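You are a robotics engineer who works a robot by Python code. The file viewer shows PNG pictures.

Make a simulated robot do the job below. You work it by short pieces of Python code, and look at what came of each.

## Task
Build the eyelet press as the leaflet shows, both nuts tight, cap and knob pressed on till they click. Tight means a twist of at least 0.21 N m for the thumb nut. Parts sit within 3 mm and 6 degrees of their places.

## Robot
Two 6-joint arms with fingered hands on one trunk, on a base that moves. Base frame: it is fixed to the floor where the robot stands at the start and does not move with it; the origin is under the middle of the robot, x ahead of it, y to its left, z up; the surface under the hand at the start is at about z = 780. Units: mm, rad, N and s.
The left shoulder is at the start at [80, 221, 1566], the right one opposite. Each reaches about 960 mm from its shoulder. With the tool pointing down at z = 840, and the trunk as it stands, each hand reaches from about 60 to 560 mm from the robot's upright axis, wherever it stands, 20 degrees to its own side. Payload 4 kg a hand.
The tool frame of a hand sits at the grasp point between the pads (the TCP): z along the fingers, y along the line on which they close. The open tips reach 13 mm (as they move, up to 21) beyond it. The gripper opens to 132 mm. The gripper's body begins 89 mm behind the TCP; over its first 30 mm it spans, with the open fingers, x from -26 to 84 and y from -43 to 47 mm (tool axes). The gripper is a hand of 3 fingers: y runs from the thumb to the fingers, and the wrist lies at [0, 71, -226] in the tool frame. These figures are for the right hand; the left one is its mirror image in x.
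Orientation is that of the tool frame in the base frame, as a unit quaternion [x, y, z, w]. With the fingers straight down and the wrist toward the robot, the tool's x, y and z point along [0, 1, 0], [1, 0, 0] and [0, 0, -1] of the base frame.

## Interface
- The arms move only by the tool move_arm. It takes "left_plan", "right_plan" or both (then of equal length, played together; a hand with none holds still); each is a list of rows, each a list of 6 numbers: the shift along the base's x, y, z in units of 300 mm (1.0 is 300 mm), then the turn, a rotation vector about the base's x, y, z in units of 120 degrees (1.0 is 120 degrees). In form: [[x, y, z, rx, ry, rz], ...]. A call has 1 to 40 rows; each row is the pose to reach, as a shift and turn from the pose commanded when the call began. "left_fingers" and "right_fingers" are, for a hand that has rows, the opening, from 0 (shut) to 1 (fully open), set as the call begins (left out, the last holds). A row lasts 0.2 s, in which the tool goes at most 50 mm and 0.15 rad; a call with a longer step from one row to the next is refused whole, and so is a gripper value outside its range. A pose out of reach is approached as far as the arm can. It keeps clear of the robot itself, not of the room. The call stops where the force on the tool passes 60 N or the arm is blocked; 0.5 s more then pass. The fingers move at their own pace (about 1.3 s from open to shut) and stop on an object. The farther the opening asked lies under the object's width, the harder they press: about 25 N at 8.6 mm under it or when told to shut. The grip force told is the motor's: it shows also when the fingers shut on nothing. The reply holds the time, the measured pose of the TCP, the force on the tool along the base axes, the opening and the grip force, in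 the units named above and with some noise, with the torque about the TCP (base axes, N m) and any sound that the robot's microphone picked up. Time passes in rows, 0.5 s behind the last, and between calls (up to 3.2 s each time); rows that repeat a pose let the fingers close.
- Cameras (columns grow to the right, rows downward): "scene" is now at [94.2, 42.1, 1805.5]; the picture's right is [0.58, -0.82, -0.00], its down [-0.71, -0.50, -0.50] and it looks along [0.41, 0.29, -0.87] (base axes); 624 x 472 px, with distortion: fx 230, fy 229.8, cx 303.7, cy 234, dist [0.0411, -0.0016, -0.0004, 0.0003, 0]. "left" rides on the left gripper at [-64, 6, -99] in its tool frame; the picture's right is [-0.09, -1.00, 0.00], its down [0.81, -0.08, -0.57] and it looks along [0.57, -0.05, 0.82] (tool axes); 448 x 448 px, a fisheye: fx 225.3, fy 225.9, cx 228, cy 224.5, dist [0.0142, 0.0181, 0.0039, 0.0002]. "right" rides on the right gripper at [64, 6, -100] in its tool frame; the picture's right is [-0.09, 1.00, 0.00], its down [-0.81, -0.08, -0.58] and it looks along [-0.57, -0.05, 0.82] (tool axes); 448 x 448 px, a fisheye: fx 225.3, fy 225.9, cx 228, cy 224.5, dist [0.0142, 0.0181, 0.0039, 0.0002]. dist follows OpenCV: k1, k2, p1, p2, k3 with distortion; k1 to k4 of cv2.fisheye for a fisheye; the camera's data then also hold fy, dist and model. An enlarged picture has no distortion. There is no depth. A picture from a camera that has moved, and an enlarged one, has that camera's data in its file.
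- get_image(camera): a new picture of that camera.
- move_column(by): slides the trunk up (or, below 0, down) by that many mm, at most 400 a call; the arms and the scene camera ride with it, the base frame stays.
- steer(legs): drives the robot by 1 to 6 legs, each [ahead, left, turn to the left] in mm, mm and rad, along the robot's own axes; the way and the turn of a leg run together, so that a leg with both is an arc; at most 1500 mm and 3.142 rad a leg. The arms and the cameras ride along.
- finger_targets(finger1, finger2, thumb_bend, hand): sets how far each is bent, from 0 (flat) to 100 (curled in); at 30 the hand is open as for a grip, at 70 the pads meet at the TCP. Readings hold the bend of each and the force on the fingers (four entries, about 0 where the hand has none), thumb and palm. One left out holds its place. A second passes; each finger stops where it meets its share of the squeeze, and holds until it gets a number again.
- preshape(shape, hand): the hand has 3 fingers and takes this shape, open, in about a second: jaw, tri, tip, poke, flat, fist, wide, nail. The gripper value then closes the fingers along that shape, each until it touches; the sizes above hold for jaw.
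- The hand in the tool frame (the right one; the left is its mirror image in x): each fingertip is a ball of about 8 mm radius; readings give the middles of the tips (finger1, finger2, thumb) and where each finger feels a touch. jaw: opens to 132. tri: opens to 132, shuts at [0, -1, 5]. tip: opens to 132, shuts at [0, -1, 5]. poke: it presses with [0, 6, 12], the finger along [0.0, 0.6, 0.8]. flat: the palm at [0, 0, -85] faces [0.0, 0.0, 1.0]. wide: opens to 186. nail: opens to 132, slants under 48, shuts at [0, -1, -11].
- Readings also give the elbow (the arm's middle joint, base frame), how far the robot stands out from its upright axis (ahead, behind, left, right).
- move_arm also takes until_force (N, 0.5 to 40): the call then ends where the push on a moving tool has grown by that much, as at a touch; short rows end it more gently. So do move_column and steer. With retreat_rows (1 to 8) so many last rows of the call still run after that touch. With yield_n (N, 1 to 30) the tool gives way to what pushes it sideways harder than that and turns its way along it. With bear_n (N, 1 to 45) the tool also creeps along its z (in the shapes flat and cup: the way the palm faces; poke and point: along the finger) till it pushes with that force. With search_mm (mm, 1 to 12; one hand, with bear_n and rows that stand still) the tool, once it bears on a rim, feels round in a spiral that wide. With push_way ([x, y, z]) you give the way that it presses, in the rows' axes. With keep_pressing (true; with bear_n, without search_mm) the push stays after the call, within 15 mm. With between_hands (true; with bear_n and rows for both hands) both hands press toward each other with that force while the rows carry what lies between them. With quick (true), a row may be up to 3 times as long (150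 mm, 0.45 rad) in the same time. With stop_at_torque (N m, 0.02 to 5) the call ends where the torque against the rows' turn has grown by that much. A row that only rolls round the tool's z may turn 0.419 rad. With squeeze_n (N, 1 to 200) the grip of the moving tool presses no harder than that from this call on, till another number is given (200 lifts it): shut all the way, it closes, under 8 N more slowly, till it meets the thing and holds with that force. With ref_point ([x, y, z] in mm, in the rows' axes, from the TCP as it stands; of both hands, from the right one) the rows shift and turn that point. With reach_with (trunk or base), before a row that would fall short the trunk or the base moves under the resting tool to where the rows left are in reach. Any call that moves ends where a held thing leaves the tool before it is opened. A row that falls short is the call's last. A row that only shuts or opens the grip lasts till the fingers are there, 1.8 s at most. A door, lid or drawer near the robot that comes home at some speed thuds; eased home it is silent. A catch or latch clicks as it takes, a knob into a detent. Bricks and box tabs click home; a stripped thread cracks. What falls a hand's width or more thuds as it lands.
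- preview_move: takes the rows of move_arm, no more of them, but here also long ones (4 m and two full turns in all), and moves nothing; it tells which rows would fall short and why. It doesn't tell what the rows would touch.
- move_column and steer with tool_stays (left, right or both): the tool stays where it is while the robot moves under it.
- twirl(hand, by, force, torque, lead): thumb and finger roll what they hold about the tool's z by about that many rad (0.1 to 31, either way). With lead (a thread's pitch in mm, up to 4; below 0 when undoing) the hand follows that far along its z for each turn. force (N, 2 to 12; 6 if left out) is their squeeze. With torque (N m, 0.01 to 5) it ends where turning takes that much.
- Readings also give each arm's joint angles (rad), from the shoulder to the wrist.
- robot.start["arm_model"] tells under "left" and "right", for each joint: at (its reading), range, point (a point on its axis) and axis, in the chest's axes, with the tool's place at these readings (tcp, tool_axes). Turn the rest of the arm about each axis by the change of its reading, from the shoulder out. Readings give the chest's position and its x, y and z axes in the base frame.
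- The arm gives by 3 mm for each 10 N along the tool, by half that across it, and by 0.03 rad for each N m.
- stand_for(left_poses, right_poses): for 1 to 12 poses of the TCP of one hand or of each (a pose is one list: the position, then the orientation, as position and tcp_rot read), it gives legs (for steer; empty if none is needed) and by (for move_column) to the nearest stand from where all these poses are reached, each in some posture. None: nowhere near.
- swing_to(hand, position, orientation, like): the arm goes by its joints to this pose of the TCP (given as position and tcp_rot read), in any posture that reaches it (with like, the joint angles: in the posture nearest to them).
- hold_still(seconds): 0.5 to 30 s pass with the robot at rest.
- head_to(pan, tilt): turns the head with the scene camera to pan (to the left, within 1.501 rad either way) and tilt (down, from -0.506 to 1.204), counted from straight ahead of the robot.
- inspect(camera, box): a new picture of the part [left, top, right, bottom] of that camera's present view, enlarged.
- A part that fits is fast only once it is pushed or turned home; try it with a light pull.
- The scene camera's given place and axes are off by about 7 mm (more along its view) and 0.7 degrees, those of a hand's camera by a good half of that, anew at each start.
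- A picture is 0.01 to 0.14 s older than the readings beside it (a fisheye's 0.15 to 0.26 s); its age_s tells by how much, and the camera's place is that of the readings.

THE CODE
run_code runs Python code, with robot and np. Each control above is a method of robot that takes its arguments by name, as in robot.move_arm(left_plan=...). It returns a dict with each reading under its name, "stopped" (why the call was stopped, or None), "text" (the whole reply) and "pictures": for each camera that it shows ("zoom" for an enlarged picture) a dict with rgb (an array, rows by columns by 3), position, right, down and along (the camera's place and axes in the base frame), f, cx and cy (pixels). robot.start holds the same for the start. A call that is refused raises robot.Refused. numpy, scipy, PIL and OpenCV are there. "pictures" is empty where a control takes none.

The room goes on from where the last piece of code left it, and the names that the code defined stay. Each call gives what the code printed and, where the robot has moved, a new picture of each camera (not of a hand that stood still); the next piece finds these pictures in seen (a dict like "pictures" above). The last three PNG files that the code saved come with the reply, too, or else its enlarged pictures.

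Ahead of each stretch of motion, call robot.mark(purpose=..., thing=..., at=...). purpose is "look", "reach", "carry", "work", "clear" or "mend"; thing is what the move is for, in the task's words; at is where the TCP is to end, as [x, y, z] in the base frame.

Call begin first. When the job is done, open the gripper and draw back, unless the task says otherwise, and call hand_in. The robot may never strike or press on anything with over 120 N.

Request:
begin()

```text
The code runs in /workdir/runs/start0.
t: 0.0
left_position: [727.6, 221.1, 1035.8]
left_tcp_rot: [0.686, 0.685, 0.175, 0.174]
left_force: [0.9, 0.2, -0.1]
left_moment: [0.0, -0.03, 0.01]
left_opening: 131.9
left_finger_force: 0.0
left_shape: jaw
left_bend: [30.0, 30.0, 30.0]
left_finger forces: [0.0, 0.0, 0.0, 0.1, 0.0, 0.0]
left_fingertips: [[-12.4, 74.1, 4.8], [12.2, 75.2, 4.8], [-0.1, -74.7, 3.6]]
left_joint angles: [0.0, 0.641, 0.0, 0.988, 0.0, -1.824, 0.0]
left_elbow: [333.7, 218.9, 1288.4]
right_position: [566.9, 33.2, 985.6]
right_tcp_rot: [0.707, 0.708, 0.0, -0.001]
right_force: [0.0, -0.2, 0.2]
right_moment: [0.02, 0.0, 0.01]
right_opening: 131.7
right_finger_force: 0.1
right_shape: jaw
right_bend: [30.0, 30.0, 30.0]
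right_finger forces: [0.0, 0.0, 0.0, 0.0, 0.0, 0.0]
right_fingertips: [[12.0, 74.3, 5.7], [-11.9, 74.1, 5.0], [-0.5, -75.5, 3.7]]
right_joint angles: [-0.429, 0.731, 0.0, 0.658, 0.3, -2.021, 0.471]
right_elbow: [334.7, -105.3, 1311.9]
trunk travel left (down, up): [-819.0, 21.0]
robot x, y, heading: [-0.6, 0.6, 0.001]
stands out: [807.0, 290.0, 294.0, 315.0]
chest position: [6.9, 1.6, 1566.9]
chest axes: [[1.0, 0.0, -0.0035], [0.0, 1.0, -0.0007], [0.0035, 0.0007, 1.0]]
head pan, tilt: [0.614, 1.047]
at 0 s; pictures: scene, right, left
```

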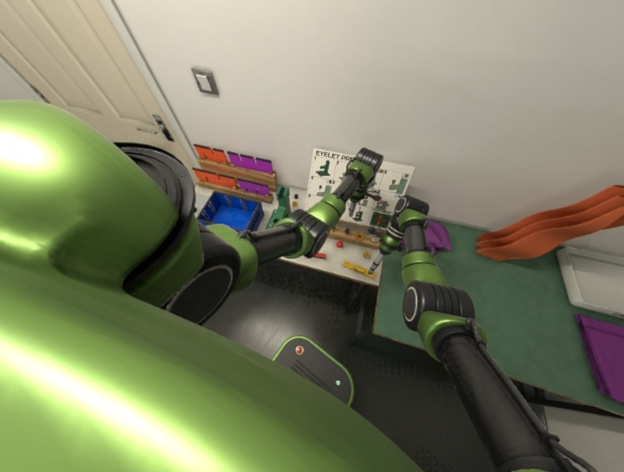

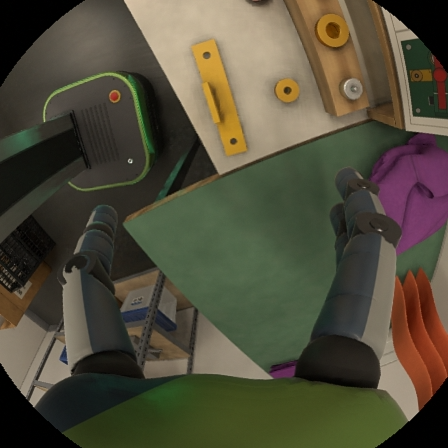

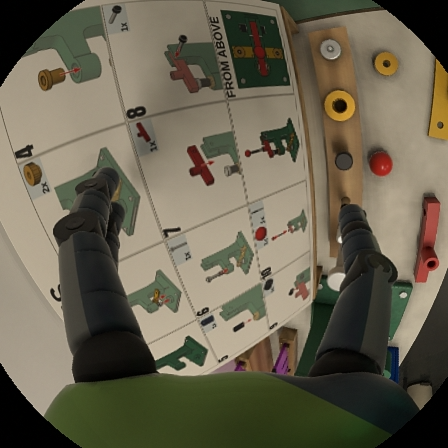

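```python
print(robot.start.keys())
for k,v in robot.start['pictures'].items():
    print(k, {kk:(vv if kk!='rgb' else vv.shape) for kk,vv in v.items()})
print(robot.start['arm_model'])
r=robot.inspect(camera='scene', box=[260,130,440,290])
print(r['text'])
print({kk:(vv if kk!='rgb' else vv.shape) for kk,vv in r['pictures']['zoom'].items()})
```

```text
dict_keys(['stopped', 'text', 't', 'left_position', 'left_tcp_rot', 'left_force', 'left_moment', 'left_opening', 'left_finger_force', 'left_shape', 'left_bend', 'left_finger forces', 'left_fingertips', 'left_joint angles', 'left_elbow', 'right_position', 'right_tcp_rot', 'right_force', 'right_moment', 'right_opening', 'right_finger_force', 'right_shape', 'right_bend', 'right_finger forces', 'right_fingertips', 'right_joint angles', 'right_elbow', 'trunk travel left (down, up)', 'robot x, y, heading', 'stands out', 'chest position', 'chest axes', 'head pan, tilt', 'pictures', 'arm_model'])
scene {'position': array([  94.2,   42.1, 1805.5]), 'right': array([ 0.5758, -0.8176, -0.0014]), 'down': array([-0.7098, -0.499 , -0.4971]), 'along': array([ 0.4058,  0.2873, -0.8677]), 'f': 230.0, 'cx': 303.7, 'cy': 234.0, 'fy': 229.8, 'dist': array([ 0.0411, -0.0016, -0.0004,  0.0003,  0.    ]), 'model': 'radial', 'age_s': 0.027, 'rgb': (472, 624, 3)}
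right {'position': array([ 572.3,   95.8, 1085.2]), 'right': array([ 9.957e-01, -9.270e-02, -2.000e-04]), 'down': array([-0.0757, -0.8143,  0.5756]), 'along': array([-0.0536, -0.573 , -0.8177]), 'f': 225.3, 'cx': 228.0, 'cy': 224.5, 'fy': 225.9, 'dist': array([0.0142, 0.0181, 0.0039, 0.0002]), 'model': 'fisheye', 'age_s': 0.215, 'rgb': (448, 448, 3)}
left {'position': array([ 686.2,  158.3, 1125.3]), 'right': array([-0.875 , -0.094 , -0.4749]), 'down': array([-0.3417,  0.8148,  0.4683]), 'along': array([ 0.3429,  0.5721, -0.7451]), 'f': 225.3, 'cx': 228.0, 'cy': 224.5, 'fy': 225.9, 'dist': array([0.0142, 0.0181, 0.0039, 0.0002]), 'model': 'fisheye', 'age_s': 0.219, 'rgb': (448, 448, 3)}
{'left': {'at': [0.0, 0.64019, 0.0, 0.98821, 0.0, -1.82422, 0.00052], 'range': [[-1.8675, 1.8675], [-1.15192, 2.16421], [0.0, 0.0], [0.03491, 2.56563], [-2.86234, 2.86234], [-2.00713, 2.00713], [-3.00197, 3.00197]], 'point': [[74.1, 219.6, 104.2], [74.5, 219.7, 0.6], [142.0, 219.7, -89.4], [329.9, 219.9, -276.6], [441.4, 219.9, -307.8], [673.6, 219.9, -293.6], [660.2, 219.9, -362.3]], 'axis': [[-0.0035, -0.0007, 1.0], [0.0, -1.0, -0.0007], [0.0, 0.0, 0.0], [0.0, -1.0, -0.0007], [-0.9981, 0.0, -0.0611], [0.0, -1.0, -0.0007], [0.191, -0.0007, 0.9816]], 'slides': [False, False, False, False, False, False, False], 'tcp': [721.1, 220.1, -525.2], 'tool_axes': [[-0.0004, 1.0, 0.0008], [0.8747, 0.0, 0.4846], [0.4846, 0.0009, -0.8747]]}, 'right': {'at': [-0.429, 0.73199, 0.0, 0.65851, 0.30055, -2.02161, 0.47194], 'range': [[-1.8675, 1.8675], [-1.15192, 2.16421], [0.0, 0.0], [0.03491, 2.56563], [-2.86234, 2.86234], [-2.00713, 2.00713], [-3.00197, 3.00197]], 'point': [[74.1, -222.1, 103.9], [74.5, -222.0, 0.2], [143.1, -190.6, -83.2], [328.9, -105.8, -252.4], [420.8, -63.8, -309.0], [629.0, 31.4, -349.9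], [584.4, 31.4, -403.8]], 'axis': [[0.0035, 0.0007, -1.0], [0.4159, -0.9094, 0.0008], [0.0, 0.0, 0.0], [0.4159, -0.9094, 0.0008], [0.8953, 0.4093, -0.176], [0.35, -0.8905, -0.2907], [-0.6383, 0.0004, -0.7698]], 'slides': [False, False, False, False, False, False, False], 'tcp': [559.7, 31.5, -575.9], 'tool_axes': [[-0.0001, 1.0, 0.0006], [1.0, 0.0001, 0.0059], [0.0059, 0.0006, -1.0]]}}
2.96 times; it has an f, cx and cy of its own
{'position': array([  94.2,   42.1, 1805.5]), 'right': array([ 0.5758, -0.8176, -0.0014]), 'down': array([-0.7098, -0.499 , -0.4971]), 'along': array([ 0.4058,  0.2873, -0.8677]), 'f': 681.9, 'cx': 177.4, 'cy': 305.5, 'age_s': 0.027, 'rgb': (471, 624, 3)}
at 0 s; pictures: 002_zoom.png
```

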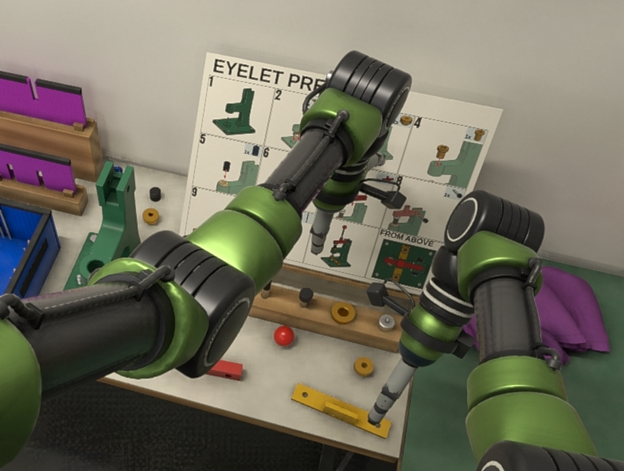

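```python
from PIL import Image
import cv2
def save(img,name): Image.fromarray(img).save(name)
def zoom(cam,box,name=None,rot=0):
    r=robot.inspect(camera=cam, box=[int(b) for b in box])
    p=r['pictures']['zoom']
    if name:
        im=np.rot90(p['rgb'],rot)
        save(np.ascontiguousarray(im),name)
    return p
a=zoom('left',[0,0,170,200],'a.png',-1)
b=zoom('left',[130,0,320,210],'b.png',-1)
c=zoom('left',[120,180,330,390],'c.png',-1)
```

```text
at 0 s; pictures: a.png, b.png, c.png
```

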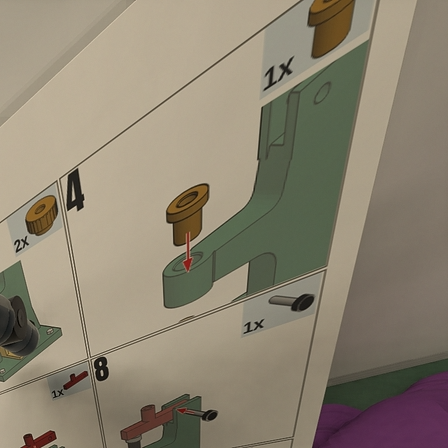

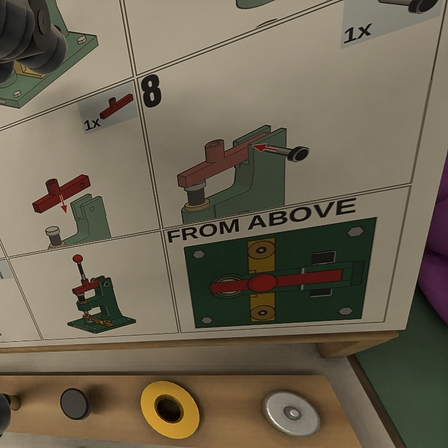

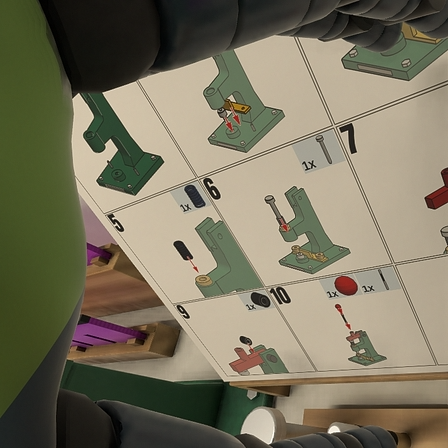

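```python
a=zoom('left',[120,255,200,335],'a.png',-1)
b=zoom('left',[190,220,270,300],'b.png',-1)
c=zoom('left',[200,270,280,350],'c.png',-1)
```

```text
at 0 s; pictures: a.png, b.png, c.png
```

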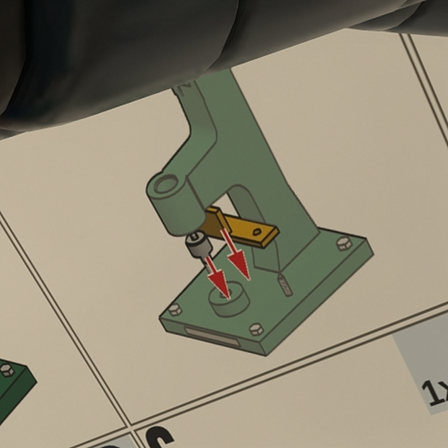

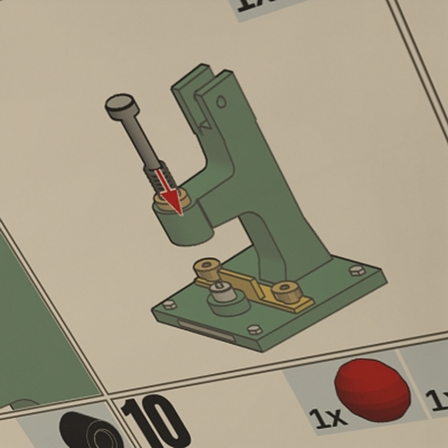

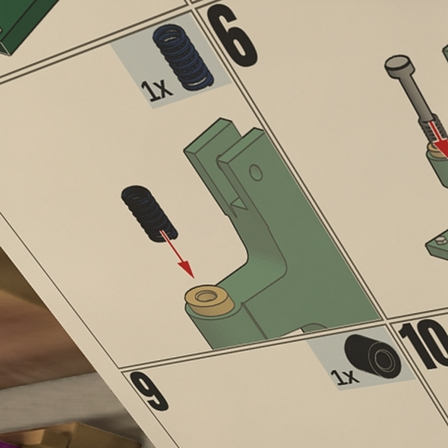

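```python
a=zoom('left',[245,190,325,270],'a.png',-1)
b=zoom('left',[230,105,310,185],'b.png',-1)
c=zoom('left',[210,5,300,95],'c.png',-1)
```

```text
at 0 s; pictures: a.png, b.png, c.png
```

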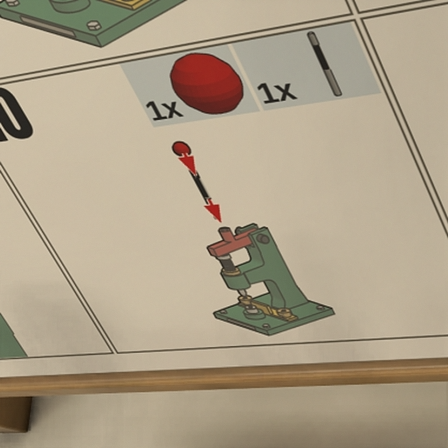

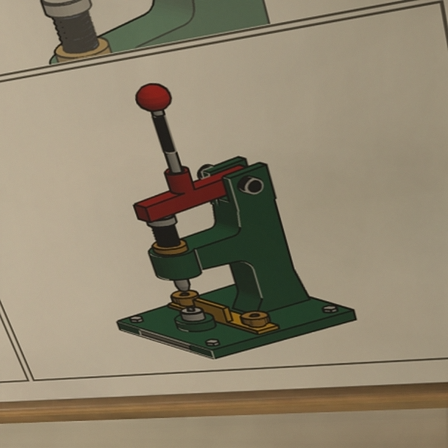

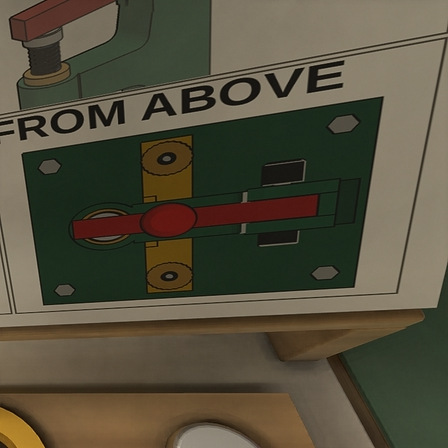

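```python
from scipy.spatial.transform import Rotation as Rot
np.set_printoptions(precision=2,suppress=True,linewidth=160)
def Rc(p): return np.array([p['right'],p['down'],p['along']],float)
def K(p): return np.array([[p['f'],0,p['cx']],[0,p.get('fy',p['f']),p['cy']],[0,0,1.]])
def ray(p,uv):
    uv=np.array(uv,float).reshape(-1,1,2)
    m=p.get('model')
    if m=='fisheye': n=cv2.fisheye.undistortPoints(uv,K(p),np.array(p['dist']).reshape(4,1))
    elif m=='radial': n=cv2.undistortPointsIter(uv,K(p),np.array(p['dist']),None,None,(3,50,1e-9))
    else: n=(uv-[p['cx'],p['cy']])/p['f']
    n=n.reshape(-1,2); d=np.c_[n,np.ones(len(n))]@Rc(p)
    d/=np.linalg.norm(d,axis=1)[:,None]
    return d[0] if len(d)==1 else d
def proj(p,X):
    X=np.array(X,float).reshape(-1,3); c=(X-p['position'])@Rc(p).T
    m=p.get('model')
    if m=='fisheye':
        r=np.hypot(c[:,0],c[:,1]); th=np.arctan2(r,c[:,2]); k=p['dist']
        td=th*(1+k[0]*th**2+k[1]*th**4+k[2]*th**6+k[3]*th**8)
        uv=np.c_[p['f']*td*c[:,0]/np.maximum(r,1e-9)+p['cx'],p['fy']*td*c[:,1]/np.maximum(r,1e-9)+p['cy']]
    elif m=='radial': uv=cv2.projectPoints(c.reshape(-1,1,3),np.zeros(3),np.zeros(3),K(p),np.array(p['dist']))[0].reshape(-1,2)
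    else: uv=c[:,:2]/c[:,2:]*p['f']+[p['cx'],p['cy']]
    return uv[0] if len(uv)==1 else uv
def onz(p,uv,z):
    d=ray(p,uv); o=np.array(p['position'],float)
    if d.ndim==1: return o+d*(z-o[2])/d[2]
    return o+d*((z-o[2])/d[:,2])[:,None]
def tri(obs):
    A=np.zeros((3,3));b=np.zeros(3);L=[]
    for p,uv in obs:
        d=ray(p,uv);M=np.eye(3)-np.outer(d,d);A+=M;b+=M@p['position'];L.append((M,p['position']))
    X=np.linalg.solve(A,b)
    return X,[round(float(np.linalg.norm(M@(X-o))),2) for M,o in L]
S0=robot.start['pictures']
for nm,s,r_,l in [('die',(371,239),(352,88),(330,48)),('bush',(358,236),(332,30),(340,104)),('nut',(364,253),(287,90),(386,63))]:
    print(nm,tri([(S0['right'],r_),(S0['left'],l)]))
z1=zoom('scene',[255,175,345,265],'a.png')
z2=zoom('scene',[310,210,400,300],'b.png')
z3=zoom('left',[300,10,448,200],'c.png',-1)
```

```text
die (array([719.24,  91.7 , 821.93]), [1.33, 1.33])
bush (array([694.34, 158.16, 819.23]), [1.66, 1.66])
nut (array([647.11,  84.98, 783.7 ]), [0.75, 0.75])
at 0 s; pictures: a.png, b.png, c.png
```

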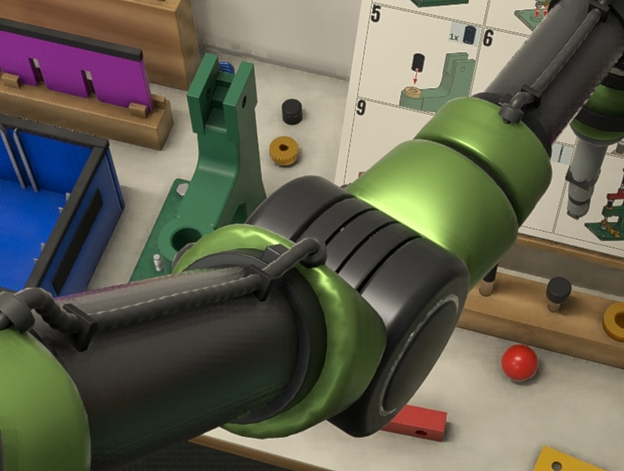

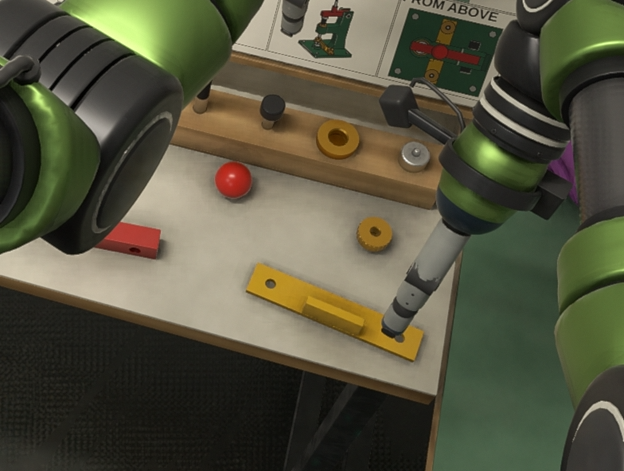

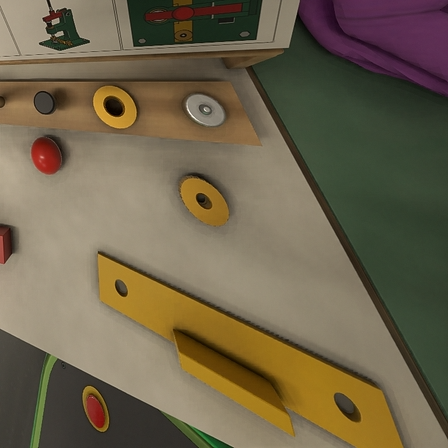

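```python
Z=775
for nm,uv in [('edge1',(0,277)),('corner',(434,396)),('rightedge',(462,240)),('knob',(233,181)),('nut',(374,233)),('fence h1',(270,283)),('fence h2',(400,338)),('lever end',(160,245))]:
    print(nm,onz(z2,uv,Z))
for nm,uv in [('cap',(292,113)),('nut2',(284,152)),('stud',(158,268)),('bolt',(183,190)),('wall',(280,68)),('edge',(190,440)),('bluebox',(124,207))]:
    print(nm,onz(z1,uv,Z))
print(tri([(z2,(374,231)),(S0['right'],(287,90)),(S0['left'],(386,63))]))
print(tri([(z2,(233,181)),(S0['left'],(381,164))]))
print(tri([(z2,(270,283)),(S0['right'],(208,54))]))
print(tri([(z2,(434,396)),(S0['right'],(218,174))]))
# top-down mosaic from scene
def topdown(p,x0,x1,y0,y1,z,s=1.5):
    xs=np.arange(x1,x0,-1/s); ys=np.arange(y1,y0,-1/s)
    X,Y=np.meshgrid(xs,ys,indexing='ij')
    uv=proj(p,np.c_[X.ravel(),Y.ravel(),np.full(X.size,z)]).reshape(X.shape+(2,)).astype(np.float32)
    return cv2.remap(p['rgb'],uv[...,0],uv[...,1],cv2.INTER_CUBIC)
zz=zoom('scene',[160,110,460,335])
save(topdown(zz,200,900,-200,900,775,0.9),'a.png')
z3=zoom('left',[300,190,448,400],'b.png',-1)
z4=zoom('right',[170,0,390,170],'c.png',1)
```

```text
edge1 [421.42 324.8  775.  ]
corner [549.17 -50.82 775.  ]
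rightedge [699.54  -6.05 775.  ]
knob [629.93 200.48 775.  ]
nut [658.72  64.46 775.  ]
fence h1 [558.96 119.   775.  ]
fence h2 [579.88  -2.41 775.  ]
lever end [533.07 221.8  775.  ]
cap [751.54 558.88 775.  ]
nut2 [704.04 534.8  775.  ]
stud [514.33 552.52 775.  ]
bolt [603.62 591.84 775.  ]
wall [795.25 607.24 775.  ]
edge [385.91 409.43 775.  ]
bluebox [551.69 628.36 775.  ]
(array([649.14,  78.44, 785.94]), [14.15, 7.78, 6.39])
(array([619.36, 207.29, 797.82]), [10.2, 10.2])
(array([551.48, 126.92, 795.43]), [9.5, 9.5])
(array([549.02, -43.91, 761.99]), [9.54, 9.54])
at 0 s; pictures: a.png, b.png, c.png
```

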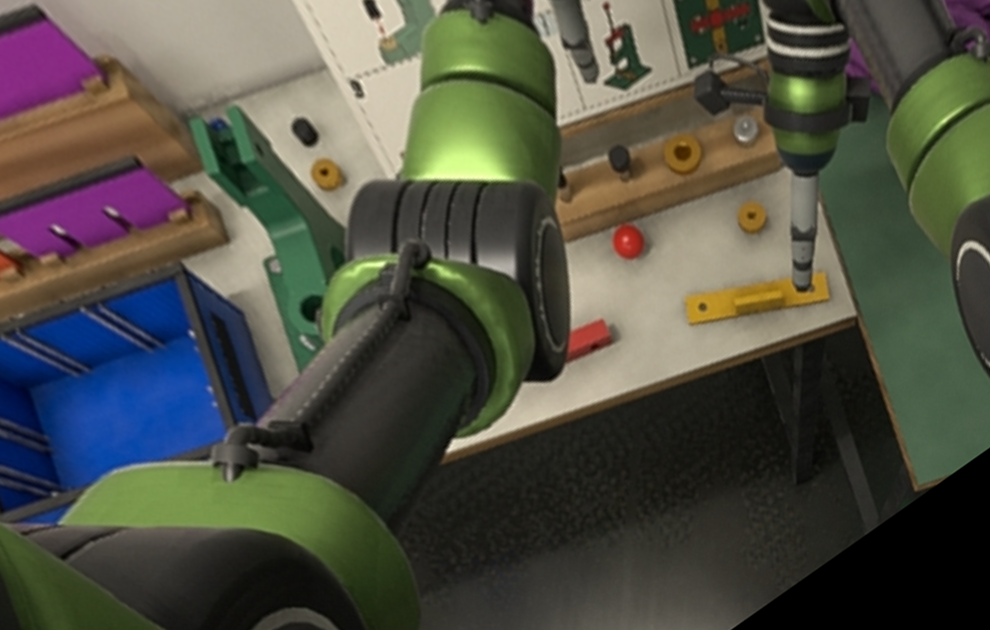

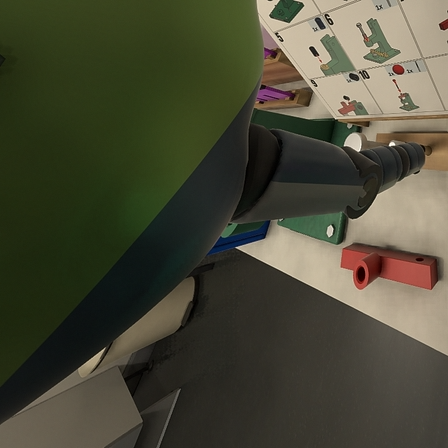

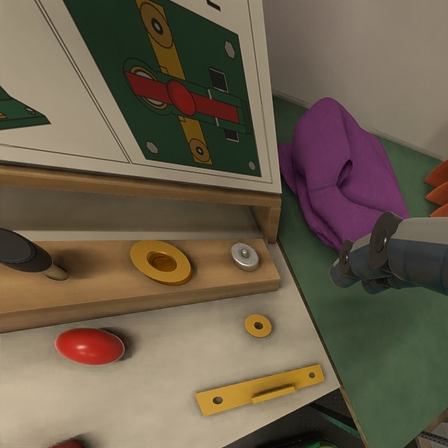

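```python
from scipy.optimize import least_squares
AM=robot.start['arm_model']
def fk_chest(hand,q,links=False):
    m=AM[hand]; R=np.eye(3); t=np.zeros(3); pts=[]
    for i in range(7):
        pts.append(R@np.array(m['point'][i])+t)
        ax=np.array(m['axis'][i]); n=np.linalg.norm(ax)
        if n<.5: continue
        Ri=Rot.from_rotvec(ax/n*(q[i]-m['at'][i])).as_matrix(); p=np.array(m['point'][i])
        t=R@(p-Ri@p)+t; R=R@Ri
    P=R@np.array(m['tcp'])+t; A=R@np.array(m['tool_axes']).T
    return (P,A,np.array(pts)) if links else (P,A)
st=robot.start
for h in ('left','right'):
    P,A=fk_chest(h,st[h+'_joint angles']); C=np.array(st['chest axes']).T
    print(h,C@P+st['chest position'],st[h+'_position']); print(C@A, Rot.from_quat(st[h+'_tcp_rot']).as_matrix())
    P,A,pts=fk_chest(h,st[h+'_joint angles'],True); print((pts-P)@A, np.array(AM[h]['axis'][6])@A)
def ik(hand,P,A,chest,C,q0=None,tries=1,rng=np.random.default_rng(0)):
    m=AM[hand]; idx=[0,1,3,4,5,6]; lo=np.array(m['range'])[idx,0]; hi=np.array(m['range'])[idx,1]
    Pc=C.T@(np.array(P)-chest); Ac=C.T@A
    def full(x): q=np.zeros(7); q[idx]=x; return q
    def res(x):
        p,a=fk_chest(hand,full(x)); return np.r_[p-Pc,300*Rot.from_matrix(a@Ac.T).as_rotvec()]
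    out=[]
    for k in range(tries):
        x0=np.array(q0 if q0 is not None else m['at'])[idx] if k==0 else rng.uniform(lo,hi)
        s=least_squares(res,np.clip(x0,lo+1e-3,hi-1e-3),bounds=(lo,hi),max_nfev=60)
        out.append((np.linalg.norm(s.fun),full(s.x),np.min(np.minimum(s.x-lo,hi-s.x))))
    return out if tries>1 else out[0]
# leaflet corners and the base's outline
for nm,uv in [('base front1',(150,90)),('base front2',(152,165))]:
    print(nm,onz(S0['right'],uv,280), onz(S0['right'],uv,0))
print(tri([(S0['right'],(115,96)),(S0['scene'],(299,350))]))
print(tri([(S0['right'],(130,161)),(S0['scene'],(338,382))]))
print(onz(S0['scene'],(325,350),300),onz(S0['scene'],(374,333),775))
```

```text
left [ 726.59  221.29 1039.47] [727.6, 221.1, 1035.8]
[[ 0.    0.88  0.48]
 [ 1.   -0.   -0.  ]
 [ 0.    0.48 -0.88]] [[ 0.    0.88  0.48]
 [ 1.   -0.    0.  ]
 [ 0.    0.48 -0.88]]
[[  -0.08 -260.81 -864.1 ]
 [  -0.06 -310.73 -773.33]
 [  -0.11 -295.31 -661.89]
 [  -0.02 -221.67 -407.09]
 [  -0.03 -139.28 -325.75]
 [   0.     70.69 -225.6 ]
 [  -0.05   25.67 -172.  ]] [ 0.    0.64 -0.77]
right [564.09  32.42 988.29] [566.9, 33.2, 985.6]
[[-0.  1.  0.]
 [ 1.  0. -0.]
 [-0.  0. -1.]] [[-0.  1. -0.]
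 [ 1.  0.  0.]
 [ 0. -0. -1.]]
[[-252.76 -481.68 -683.18]
 [-252.69 -481.83 -579.48]
 [-221.4  -413.73 -495.63]
 [-136.86 -228.92 -325.22]
 [ -94.98 -137.36 -267.97]
 [   0.03   70.63 -225.59]
 [   0.     25.72 -171.95]] [ 0.   -0.64  0.77]
base front1 [304.34 119.25 280.  ] [211.15 127.41   0.  ]
base front2 [ 252.13 -160.91  280.  ] [ 140.79 -250.18    0.  ]
(array([149.05, 124.45, 241.84]), [6.12, 6.12])
(array([ 145.75, -147.83,  240.46]), [7.04, 7.04])
[234.16  -7.8  300.  ] [ 358.78 -122.52  775.  ]
at 0 s; pictures: none, as the robot has not moved
```

```python
from scipy.spatial.transform import Slerp
TH=0.34
RT=Rot.from_euler('z',TH).as_matrix()      # table axes (u ahead, v left) in the base frame
def B(p): return RT@np.array(p,float)
def T(p): return np.array(p,float)@RT
last=dict(robot.start)
def upd(r):
    for k,v in r.items():
        if k not in('pictures',): last[k]=v
    return r
def pose(h): return np.array(last[h+'_position'],float), Rot.from_quat(last[h+'_tcp_rot']).as_matrix()
def frame(z,y):
    z=np.array(z,float); z/=np.linalg.norm(z); y=np.array(y,float); y-=z*(y@z); y/=np.linalg.norm(y)
    return np.c_[np.cross(y,z),y,z]
def down(yaw): # tool y at this angle (deg) from +u, table axes
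    a=np.radians(yaw); return frame([0,0,-1],[np.cos(a),np.sin(a),0])
def path(P0,R0,wps,step=42,astep=0.13,ease=True,n=None,smooth=0):
    Ps=[np.array(P0,float)]+[np.array(w[0],float) for w in wps]; Rs=[R0]+[w[1] for w in wps]
    d=[max(np.linalg.norm(Ps[i+1]-Ps[i])/step,Rot.from_matrix(Rs[i+1]@Rs[i].T).magnitude()/astep,1e-3) for i in range(len(wps))]
    s=np.r_[0,np.cumsum(d)]; L=s[-1]
    if n is None: n=int(np.ceil(L))+(2 if ease and L>1.5 else 0)
    n=max(n,1)
    w=np.ones(n)
    if ease and n>=4: w[0]=.55; w[-1]=.3; w[-2]=.65
    t=np.clip(np.cumsum(w)/w.sum()*L,0,L)
    sl=Slerp(s,Rot.from_matrix(np.array(Rs)))
    PP=np.c_[[np.interp(t,s,np.array(Ps)[:,k]) for k in range(3)]].T
    for _ in range(smooth):
        Q=np.vstack([Ps[0],PP]); PP[:-1]=.25*Q[:-2]+.5*Q[1:-1]+.25*Q[2:]
    return [(PP[i],sl(t[i]).as_matrix()) for i in range(n)]
def rows_of(P0,R0,poses):
    return [list(map(float,np.r_[(P-P0)/300,Rot.from_matrix(R@R0.T).as_rotvec()/np.radians(120)])) for P,R in poses]
def chest(): return np.array(last['chest position'],float),np.array(last['chest axes']).T
def check(h,poses,q=None,dz=0,verbose=True):
    q=np.array(last[h+'_joint angles'] if q is None else q); c,C=chest(); c=c+[0,0,dz]; worst=0;mg=9;jump=0
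    for P,R in poses:
        e,q2,m=ik(h,P,R,c,C,q); jump=max(jump,np.abs(q2-q).max()); q=q2; worst=max(worst,e); mg=min(mg,m)
    if verbose: print(h,'ik err %.1f margin %.2f jump %.2f'%(worst,mg,jump),'q',q)
    return q
def show(r,hs=('left','right')):
    print('t',r.get('t'),'stopped',r.get('stopped'))
    for h in hs:
        if h+'_position' in r:
            R=RT.T@Rot.from_quat(r[h+'_tcp_rot']).as_matrix()
            print(h,'T',T(r[h+'_position']),'y',R[:,1],'z',R[:,2],'F',T(r[h+'_force']),'M',T(r[h+'_moment']),'open',r[h+'_opening'],'grip',r[h+'_finger_force'],'q',np.array(r[h+'_joint angles']))
    for l in r['text'].split('\n'):
        k=l.split(':')[0]
        if not(k.startswith('left_') or k.startswith('right_') or k in('t','chest axes','head pan, tilt','stands out','trunk travel left (down, up)','robot x, y, heading')): print('  |',l)
# ready poses in the robot's present axes (trunk is lowered afterwards)
PL=np.array([290,300,1200.]); RL=frame([0.15,0,-1],[-0.45,-1,0])
PR=np.array([330,-230,1160.]); RR=frame([0.1,0,-1],[-0.25,1,0])
pl=path(*pose('left'),[(PL,RL)],n=20); pr=path(*pose('right'),[(PR,RR)],n=20)
check('left',pl);check('right',pr)
r=robot.preview_move(left_plan=rows_of(*pose('left'),pl),right_plan=rows_of(*pose('right'),pr)); print(r['text'])
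```

```text
left ik err 62.9 margin 0.00 jump 0.15 q [ 0.04 -0.31  0.    2.57 -0.67 -1.79 -2.29]
right ik err 349.0 margin 0.00 jump 0.25 q [-0.35  0.98  0.    0.03 -0.8  -1.83 -1.31]
left hand would fall short: row 4, 5, 6, 7, 8, 9, 10, 11, 12, 13, 14, 15, 16, 17, 18, 19, 20 (row 4: joint 5 at its end (1 is at the shoulder); short by 24.0 mm and 0.105 rad; no clear posture reaches the last pose from here; it does with the base -100.0 mm ahead and 0.0 to the left; it does with the tool turned by [0.489, 0.192, 0.07] rad about the base axes; with reach_with the robot looks for a place from which the rows are in reach)
right hand would fall short: row 1, 2, 3, 4, 5, 6, 7, 8, 9, 10, 11, 12, 13, 14, 15, 16, 17, 18, 19, 20 (row 1: joint 5 at its end (1 is at the shoulder); short by 12.0 mm and 0.052 rad; another posture of the arm reaches the last pose; with reach_with the robot looks for a place from which the rows are in reach)
left fingertips at the last pose, as now bent (base frame): [[250.0, 237.0, 1190.0], [271.0, 227.0, 1193.0], [320.0, 368.0, 1201.0]]
right fingertips at the last pose, as now bent (base frame): [[299.0, -162.0, 1154.0], [322.0, -157.0, 1156.0], [346.0, -304.0, 1159.0]]
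at 0 s; pictures: scene
```

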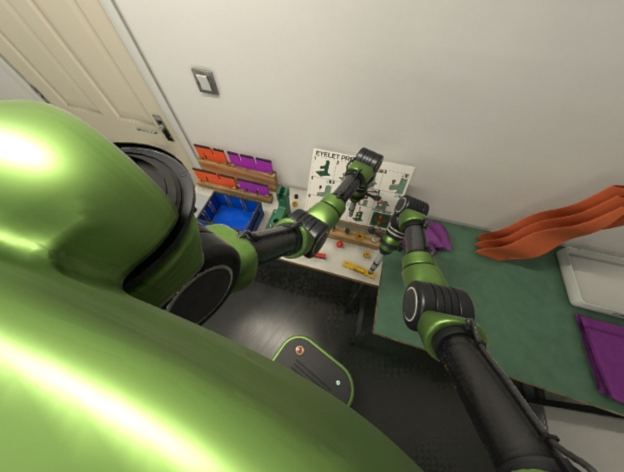

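```python
def rv(ax,a):
    ax=np.array(ax,float); ax/=np.linalg.norm(ax); Kx=np.array([[0,-ax[2],ax[1]],[ax[2],0,-ax[0]],[-ax[1],ax[0],0]])
    return np.eye(3)+np.sin(a)*Kx+(1-np.cos(a))*Kx@Kx
wrap=lambda a:(a+np.pi)%(2*np.pi)-np.pi
def aik(h,Pc,Ac):
    # closed form, chest axes; returns list of (margin,q); uses the left model mirrored for the right arm
    M=np.diag([1,-1,1.])
    if h=='right': Pc=M@Pc; Ac=M@Ac@np.diag([-1,1,1.])
    W=Pc+Ac@np.array([0,70.7,-225.6]); S=np.array([74.5,220.8,0.4]); d=W-S
    q0=np.arctan2(d[1],d[0]); r=np.hypot(d[0],d[1]); D=np.hypot(r,d[2]); a,b=376.9,344.1
    c=(D*D-a*a-b*b)/(2*a*b)
    if abs(c)>1: return [(-(D-a-b)/100-.01,None)]
    e=np.arccos(c); q3=e+0.988-0.777
    up=np.arctan2(d[2],r)-np.arctan2(b*np.sin(e),a+b*np.cos(e)); q1=up+0.8263+0.640
    fa=0.0611+(q1-0.640)+(q3-0.988)
    F=rv([0,0,1],q0)@rv([0,-1,0],fa)   # x along the forearm
    fl=F.T@(Ac@np.array([0,-0.643,0.766])); tx=F.T@Ac[:,0]
    out=[]
    for s in(-1,1):
        q5=s*np.arccos(np.clip(fl[0],-1,1))
        q4=np.arctan2(s*fl[1],s*fl[2])
        G=rv([-1,0,0],q4)@rv([0,-1,0],q5); t=G.T@tx
        q6=np.arctan2(-t[2],t[1])
        q=np.array([q0,q1,0,q3,q4,q5,q6]); rg=np.array(AM['left']['range']); mg=np.minimum(q-rg[:,0],rg[:,1]-q); mg[2]=9
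        out.append((mg.min(),q))
    return out
for h in('left','right'):
    P,A=fk_chest(h,st[h+'_joint angles']); print(aik(h,P,A)[0],st[h+'_joint angles'])
print('right hand, tool down; margins over yaw of tool y',list(range(-180,180,30)))
for depth in(450,550,650,750):
  for x,y in[(300,-300),(450,-300),(350,-100),(450,-100),(450,100),(550,-100),(650,-150)]:
    print(depth,x,y,' '.join('%5.2f/%5.2f'%tuple((o[0] for o in (aik('right',np.array([x,y,-depth]),down(a))*2)[:2])) for a in range(-180,180,30)))
```

```text
(np.float64(0.1827564337774341), array([-0.  ,  0.64,  0.  ,  0.99, -0.  , -1.82,  0.  ])) [0.0, 0.641, 0.0, 0.988, 0.0, -1.824, 0.0]
(np.float64(-0.01644266103551839), array([-0.43,  0.73,  0.  ,  0.66,  0.3 , -2.02,  0.47])) [-0.429, 0.731, 0.0, 0.658, 0.3, -2.021, 0.471]
right hand, tool down; margins over yaw of tool y [-180, -150, -120, -90, -60, -30, 0, 30, 60, 90, 120, 150]
450 300 -300  0.02/ 0.02  0.07/ 0.07 -0.04/-0.04 -0.35/-0.35 -0.63/-0.63 -0.81/-0.81 -0.77/-0.77 -0.55/-0.55 -0.26/-0.26  0.06/ 0.06  0.05/ 0.05  0.01/-0.11
450 450 -300  0.08/-0.12  0.37/ 0.24  0.10/ 0.10 -0.20/-0.20 -0.48/-0.48 -0.70/-0.70 -0.73/-0.73 -0.54/-0.54 -0.26/-0.26  0.04/ 0.04  0.32/ 0.29  0.18/-0.03
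450 350 -100  0.15/ 0.05 -0.01/-0.19  0.17/ 0.17  0.12/ 0.12 -0.19/-0.19 -0.49/-0.49 -0.73/-0.73 -0.81/-0.81 -0.64/-0.64 -0.37/-0.37 -0.06/-0.06  0.22/ 0.22
450 450 -100  0.18/-0.04  0.08/-0.11  0.38/ 0.24  0.10/ 0.10 -0.19/-0.19 -0.48/-0.48 -0.69/-0.69 -0.72/-0.72 -0.53/-0.53 -0.25/-0.25  0.05/ 0.05  0.33/ 0.29
450 450 100  0.46/ 0.21  0.05/-0.14  0.21/-0.03  0.39/ 0.29  0.12/ 0.12 -0.17/-0.17 -0.42/-0.42 -0.58/-0.58 -0.55/-0.55 -0.35/-0.35 -0.08/-0.08  0.20/ 0.20
450 550 -100  0.11/-0.09  0.14/-0.07  0.41/ 0.25  0.15/ 0.15 -0.14/-0.14 -0.40/-0.40 -0.57/-0.57 -0.57/-0.57 -0.39/-0.39 -0.12/-0.12  0.17/ 0.17  0.43/ 0.24
450 650 -150 -0.01/-0.19  0.29/ 0.01  0.47/ 0.30  0.20/ 0.20 -0.06/-0.06 -0.26/-0.26 -0.35/-0.35 -0.32/-0.32 -0.16/-0.16  0.08/ 0.08  0.35/ 0.35  0.53/ 0.17
550 300 -300  0.28/ 0.06  0.33/ 0.33  0.20/ 0.20 -0.12/-0.12 -0.37/-0.37 -0.51/-0.51 -0.48/-0.48 -0.31/-0.31 -0.04/-0.04  0.30/ 0.30  0.31/ 0.29  0.16/-0.08
550 450 -300  0.13/-0.10  0.62/ 0.25  0.32/ 0.32  0.00/ 0.00 -0.27/-0.27 -0.44/-0.44 -0.46/-0.46 -0.31/-0.31 -0.06/-0.06  0.25/ 0.25  0.58/ 0.30  0.26/-0.02
550 350 -100  0.39/ 0.08  0.02/-0.18  0.41/ 0.22  0.36/ 0.36  0.02/ 0.02 -0.26/-0.26 -0.46/-0.46 -0.52/-0.52 -0.39/-0.39 -0.15/-0.15  0.16/ 0.16  0.45/ 0.35
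550 450 -100  0.26/-0.02  0.13/-0.10  0.64/ 0.25  0.32/ 0.32  0.01/ 0.01 -0.26/-0.26 -0.43/-0.43 -0.45/-0.45 -0.30/-0.30 -0.05/-0.05  0.26/ 0.26  0.58/ 0.29
550 450 100  0.68/ 0.22  0.09/-0.13  0.28/-0.01  0.62/ 0.30  0.32/ 0.32  0.04/ 0.04 -0.19/-0.19 -0.31/-0.31 -0.29/-0.29 -0.13/-0.13  0.12/ 0.12  0.41/ 0.40
550 550 -100  0.17/-0.08  0.20/-0.06  0.65/ 0.27  0.36/ 0.36  0.07/ 0.07 -0.17/-0.17 -0.31/-0.31 -0.30/-0.30 -0.16/-0.16  0.08/ 0.08  0.37/ 0.37  0.67/ 0.26
550 650 -150  0.02/-0.17  0.37/ 0.05  0.69/ 0.33  0.41/ 0.41  0.18/ 0.18  0.08/ 0.08 -0.07/-0.07 -0.03/-0.03  0.11/ 0.11  0.30/ 0.30  0.56/ 0.39  0.65/ 0.20
650 300 -300  0.51/ 0.13  0.63/ 0.39  0.42/ 0.41  0.11/ 0.11 -0.11/-0.11 -0.22/-0.22 -0.20/-0.20 -0.05/-0.05  0.19/ 0.19  0.52/ 0.42  0.62/ 0.35  0.24/-0.04
650 450 -300  0.20/-0.07  0.88/ 0.30  0.55/ 0.42  0.23/ 0.23 -0.01/-0.01 -0.15/-0.15 -0.17/-0.17 -0.05/-0.05  0.17/ 0.17  0.48/ 0.42  0.82/ 0.34  0.36/ 0.03
650 350 -100  0.55/ 0.14  0.06/-0.15  0.71/ 0.28  0.59/ 0.41  0.25/ 0.25 -0.02/-0.02 -0.19/-0.19 -0.23/-0.23 -0.13/-0.13  0.08/ 0.08  0.38/ 0.38  0.74/ 0.38
650 450 -100  0.35/ 0.03  0.20/-0.06  0.88/ 0.30  0.55/ 0.42  0.24/ 0.24 -0.00/-0.00 -0.14/-0.14 -0.16/-0.16 -0.04/-0.04  0.18/ 0.18  0.49/ 0.42  0.82/ 0.34
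650 450 100  0.85/ 0.29  0.15/-0.09  0.38/ 0.05  0.87/ 0.35  0.56/ 0.42  0.29/ 0.29  0.13/ 0.13  0.07/-0.17  0.07/-0.08  0.16/ 0.16  0.36/ 0.36  0.65/ 0.42
650 550 -100  0.25/-0.03  0.29/-0.01  0.90/ 0.33  0.59/ 0.42  0.32/ 0.32  0.13/ 0.13  0.05/-0.13  0.06/-0.11  0.14/ 0.14  0.33/ 0.33  0.60/ 0.42  0.92/ 0.32
650 650 -150  0.07/-0.14  0.51/ 0.13  0.79/ 0.41  0.43/ 0.43 -0.24/-0.24 -0.46/-0.46 -0.57/-0.57 -0.53/-0.53 -0.36/-0.36 -0.09/-0.09  0.66/ 0.46  0.84/ 0.30
750 300 -300  0.70/ 0.27  0.77/ 0.48  0.64/ 0.43  0.36/ 0.29  0.17/ 0.08  0.08/-0.18  0.09/-0.10  0.21/ 0.15  0.43/ 0.34  0.73/ 0.46  0.75/ 0.47  0.37/ 0.07
750 450 -300  0.31/ 0.02  1.10/ 0.42  0.79/ 0.47  0.50/ 0.36  0.31/ 0.16  0.21/-0.10  0.20/-0.16  0.28/ 0.11  0.45/ 0.33  0.72/ 0.45  1.06/ 0.45  0.52/ 0.15
750 350 -100  0.74/ 0.28  0.13/-0.09  0.89/ 0.41  0.81/ 0.47  0.49/ 0.37  0.26/ 0.19  0.12/-0.05  0.09/-0.22  0.17/ 0.06  0.34/ 0.28  0.61/ 0.43  0.93/ 0.47
750 450 -100  0.51/ 0.14  0.32/ 0.03  1.10/ 0.42  0.79/ 0.47  0.51/ 0.36  0.32/ 0.16  0.24/-0.11  0.23/-0.16  0.30/ 0.11  0.47/ 0.33  0.73/ 0.46  1.07/ 0.45
750 450 100  0.80/ 0.46  0.28/ 0.01  0.59/ 0.21  0.75/ 0.51  0.43/ 0.43 -0.20/-0.20 -0.40/-0.40 -0.50/-0.50 -0.48/-0.48 -0.35/-0.35 -0.13/-0.13  0.56/ 0.53
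750 550 -100  0.41/ 0.10  0.47/ 0.13  0.79/ 0.49  0.53/ 0.52 -0.15/-0.15 -0.36/-0.36 -0.47/-0.47 -0.47/-0.47 -0.35/-0.35 -0.14/-0.14  0.55/ 0.52  0.80/ 0.48
750 650 -150 -0.12/-0.12 -0.16/-0.16 -0.33/-0.33 -0.59/-0.59 -0.85/-0.85 -1.06/-1.06 -1.15/-1.15 -1.12/-1.12 -0.96/-0.96 -0.72/-0.72 -0.45/-0.45 -0.22/-0.22
at 0 s; pictures: none, as the robot has not moved
```

```python
def sol(h,P,R,dz=0,branch=0):
    c,C=chest(); o=aik(h,C.T@(np.array(P)-c-[0,0,dz]),C.T@R)
    return o[min(branch,len(o)-1)]
def fkb(h,q):
    c,C=chest(); P,A=fk_chest(h,q); U,_,V=np.linalg.svd(C@A); return C@P+c,U@V
def jwps(h,P1,R1,k=8,start=None,bump=0):
    P0,R0=start or pose(h); m0,q0=sol(h,P0,R0); m1,q1=sol(h,P1,R1); w=[]
    e0=P0-fkb(h,q0)[0]; e1=P1-fkb(h,q1)[0]
    for t in np.linspace(0,1,k+1)[1:-1]:
        P,R=fkb(h,q0+(q1-q0)*t); w.append((P+e0*(1-t)+e1*t+[0,0,bump*np.sin(np.pi*t)],R))
    return w+[(np.array(P1,float),R1)]
def margins(h,poses,dz=0):
    o=[sol(h,P,R,dz) for P,R in poses]; m=min(x[0] for x in o)
    qs=np.array([x[1] for x in o if x[1] is not None]); j=np.abs(np.diff(qs,axis=0)).max() if len(qs)>1 else 0
    print(h,'n',len(poses),'margin %.2f jump %.2f'%(m,j),'end q',o[-1][1]); return m
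PL=np.array([310,300,1080.]); RL=frame([0.1,0,-1],[-0.45,-1,0])
PR=np.array([330,-250,1060.]); RR=frame([0.1,0,-1],[-0.3,1,0])
wl=jwps('left',PL,RL,bump=20); wr=jwps('right',PR,RR)
for a,b in zip(wl,wr): print(a[0],a[1][:,2],b[0],b[1][:,2])
pl=path(*pose('left'),wl,n=21); pr=path(*pose('right'),wr,n=21)
margins('left',pl);margins('right',pr)
r=robot.preview_move(left_plan=rows_of(*pose('left'),pl),right_plan=rows_of(*pose('right'),pr)); print(r['text'])
```

```text
[ 700.67  220.8  1025.  ] [ 0.53 -0.1  -0.84] [574.61  12.45 960.16] [ 0.13  0.11 -0.99]
[ 662.47  221.16 1019.05] [ 0.54 -0.18 -0.82] [569.38 -12.17 946.29] [ 0.21  0.2  -0.96]
[ 614.68  223.56 1016.78] [ 0.51 -0.25 -0.83] [551.4  -40.92 942.39] [ 0.26  0.27 -0.93]
[ 559.39  229.33 1017.83] [ 0.45 -0.28 -0.85] [521.94 -74.07 947.29] [ 0.26  0.3  -0.92]
[ 498.97  239.54 1022.83] [ 0.37 -0.28 -0.89] [ 483.   -111.84  960.57] [ 0.24  0.3  -0.92]
[ 435.8   254.8  1033.31] [ 0.28 -0.23 -0.93] [ 436.78 -154.21  982.79] [ 0.2   0.25 -0.95]
[ 372.14  275.17 1051.51] [ 0.19 -0.14 -0.97] [ 385.28 -200.68 1015.33] [ 0.15  0.15 -0.98]
[ 310.  300. 1080.] [ 0.1  0.  -1. ] [ 330. -250. 1060.] [ 0.1  0.  -1. ]
left n 21 margin 0.13 jump 0.11 end q [ 0.07 -0.53  0.    2.44 -0.6  -1.45 -2.1 ]
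right n 21 margin 0.01 jump 0.12 end q [-0.18 -0.45  0.    2.33 -0.71 -1.66 -1.8 ]
every row is in reach
left fingertips at the last pose, as now bent (base frame): [[269.0, 237.0, 1072.0], [291.0, 227.0, 1074.0], [340.0, 368.0, 1080.0]]
right fingertips at the last pose, as now bent (base frame): [[296.0, -184.0, 1054.0], [319.0, -177.0, 1056.0], [350.0, -323.0, 1060.0]]
at 0 s; pictures: scene
```

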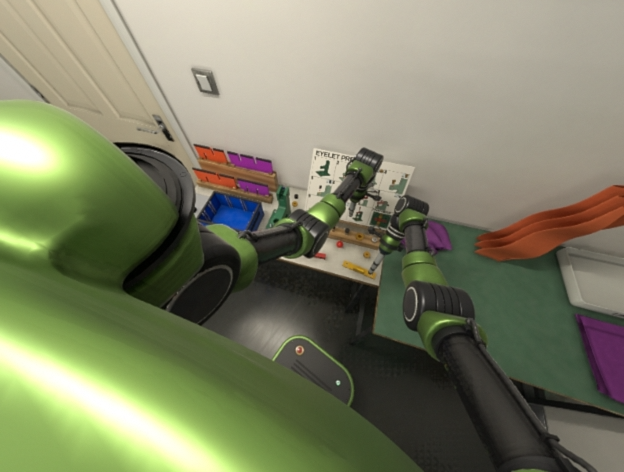

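```python
robot.mark(purpose='clear',thing='leaflet and press',at=[330,-250,1060])
r=upd(robot.move_arm(left_plan=rows_of(*pose('left'),pl),right_plan=rows_of(*pose('right'),pr),left_fingers=1.0,right_fingers=1.0)); show(r)
print(r['text'])
```

```text
t 4.8 stopped None
left T [ 391.56  178.86 1082.1 ] y [-0.69 -0.73 -0.04] z [ 0.1  -0.03 -0.99] F [ 0.28 -0.1  -0.4 ] M [-0.06 -0.02  0.  ] open 131.9 grip 0.0 q [ 0.08 -0.53  0.    2.44 -0.59 -1.46 -2.11]
right T [ 225.21 -345.38 1061.3 ] y [ 0.05  1.   -0.03] z [ 0.09 -0.04 -0.99] F [-0.39 -0.82  0.5 ] M [0.01 0.02 0.  ] open 131.7 grip 0.1 q [-0.18 -0.45  0.    2.34 -0.72 -1.67 -1.8 ]
  | left joints allow a turn about the tool's z of: [0.524, -0.698]
  | right joints allow a turn about the tool's z of: [0.349, -1.047]
  | chest position: [0.1, 0.4, 1566.5]
t: 4.8
left_position: [309.5, 299.2, 1082.1]
left_tcp_rot: [0.977, -0.207, 0.051, -0.011]
left_force: [0.3, 0.0, -0.4]
left_moment: [-0.05, -0.04, 0.0]
left_opening: 131.9
left_finger_force: 0.0
left_shape: jaw
left_bend: [30.0, 30.0, 30.0]
left_finger forces: [0.0, 0.1, 0.0, 0.0, 0.0, 0.1]
left_fingertips: [[-12.4, 74.1, 4.8], [12.2, 75.2, 4.8], [-0.1, -74.7, 3.6]]
left_joint angles: [0.084, -0.529, 0.0, 2.443, -0.595, -1.456, -2.108]
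left_elbow: [-77.0, 206.4, 1222.9]
right_position: [327.5, -250.5, 1061.3]
right_tcp_rot: [-0.143, 0.988, -0.008, 0.05]
right_force: [-0.1, -0.9, 0.5]
right_moment: [0.0, 0.02, 0.0]
right_opening: 131.7
right_finger_force: 0.1
right_shape: jaw
right_bend: [30.0, 30.0, 30.0]
right_finger forces: [0.2, 0.1, 0.1, 0.0, 0.1, 0.0]
right_fingertips: [[12.0, 74.3, 5.7], [-11.9, 74.1, 5.0], [-0.5, -75.5, 3.7]]
right_joint angles: [-0.182, -0.445, 0.0, 2.34, -0.717, -1.67, -1.799]
right_elbow: [-46.5, -245.9, 1210.9]
left joints allow a turn about the tool's z of: [0.524, -0.698]
right joints allow a turn about the tool's z of: [0.349, -1.047]
trunk travel left (down, up): [-819.0, 21.0]
robot x, y, heading: [-0.6, 0.6, 0.001]
stands out: [363.0, 290.0, 383.0, 337.0]
chest position: [0.1, 0.4, 1566.5]
chest axes: [[1.0, 0.0, -0.0002], [0.0, 1.0, 0.0], [0.0002, 0.0, 1.0]]
head pan, tilt: [0.614, 1.047]
at 5 s; pictures: scene, right, left
```

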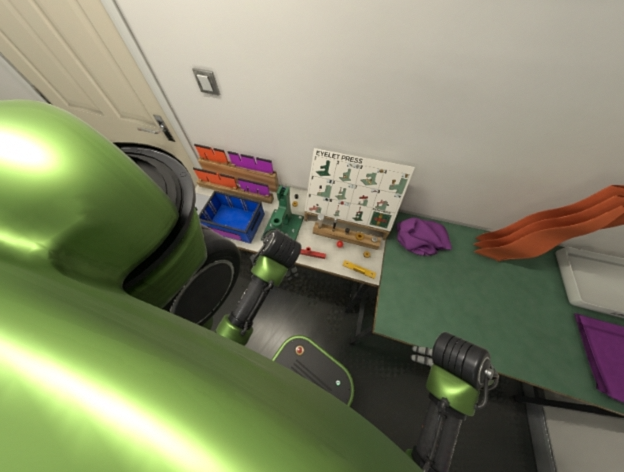

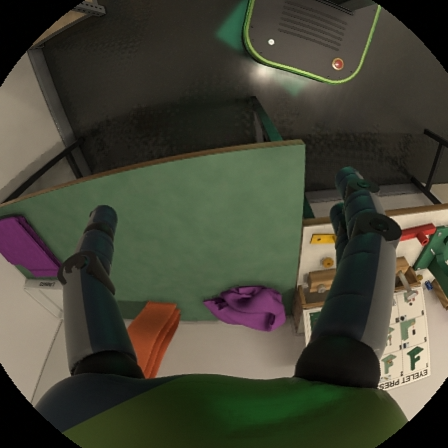

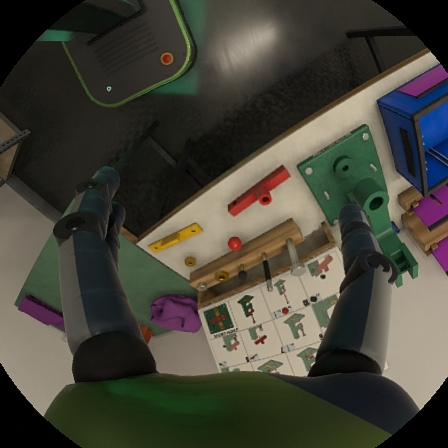

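```python
S1=dict(seen)
s1a=zoom('scene',[295,140,420,240],'a.png')
s1b=zoom('scene',[250,175,354,260],'b.png')
l1=zoom('left',[285,110,430,300],'c.png',2)
```

```text
at 5 s; pictures: a.png, b.png, c.png
```

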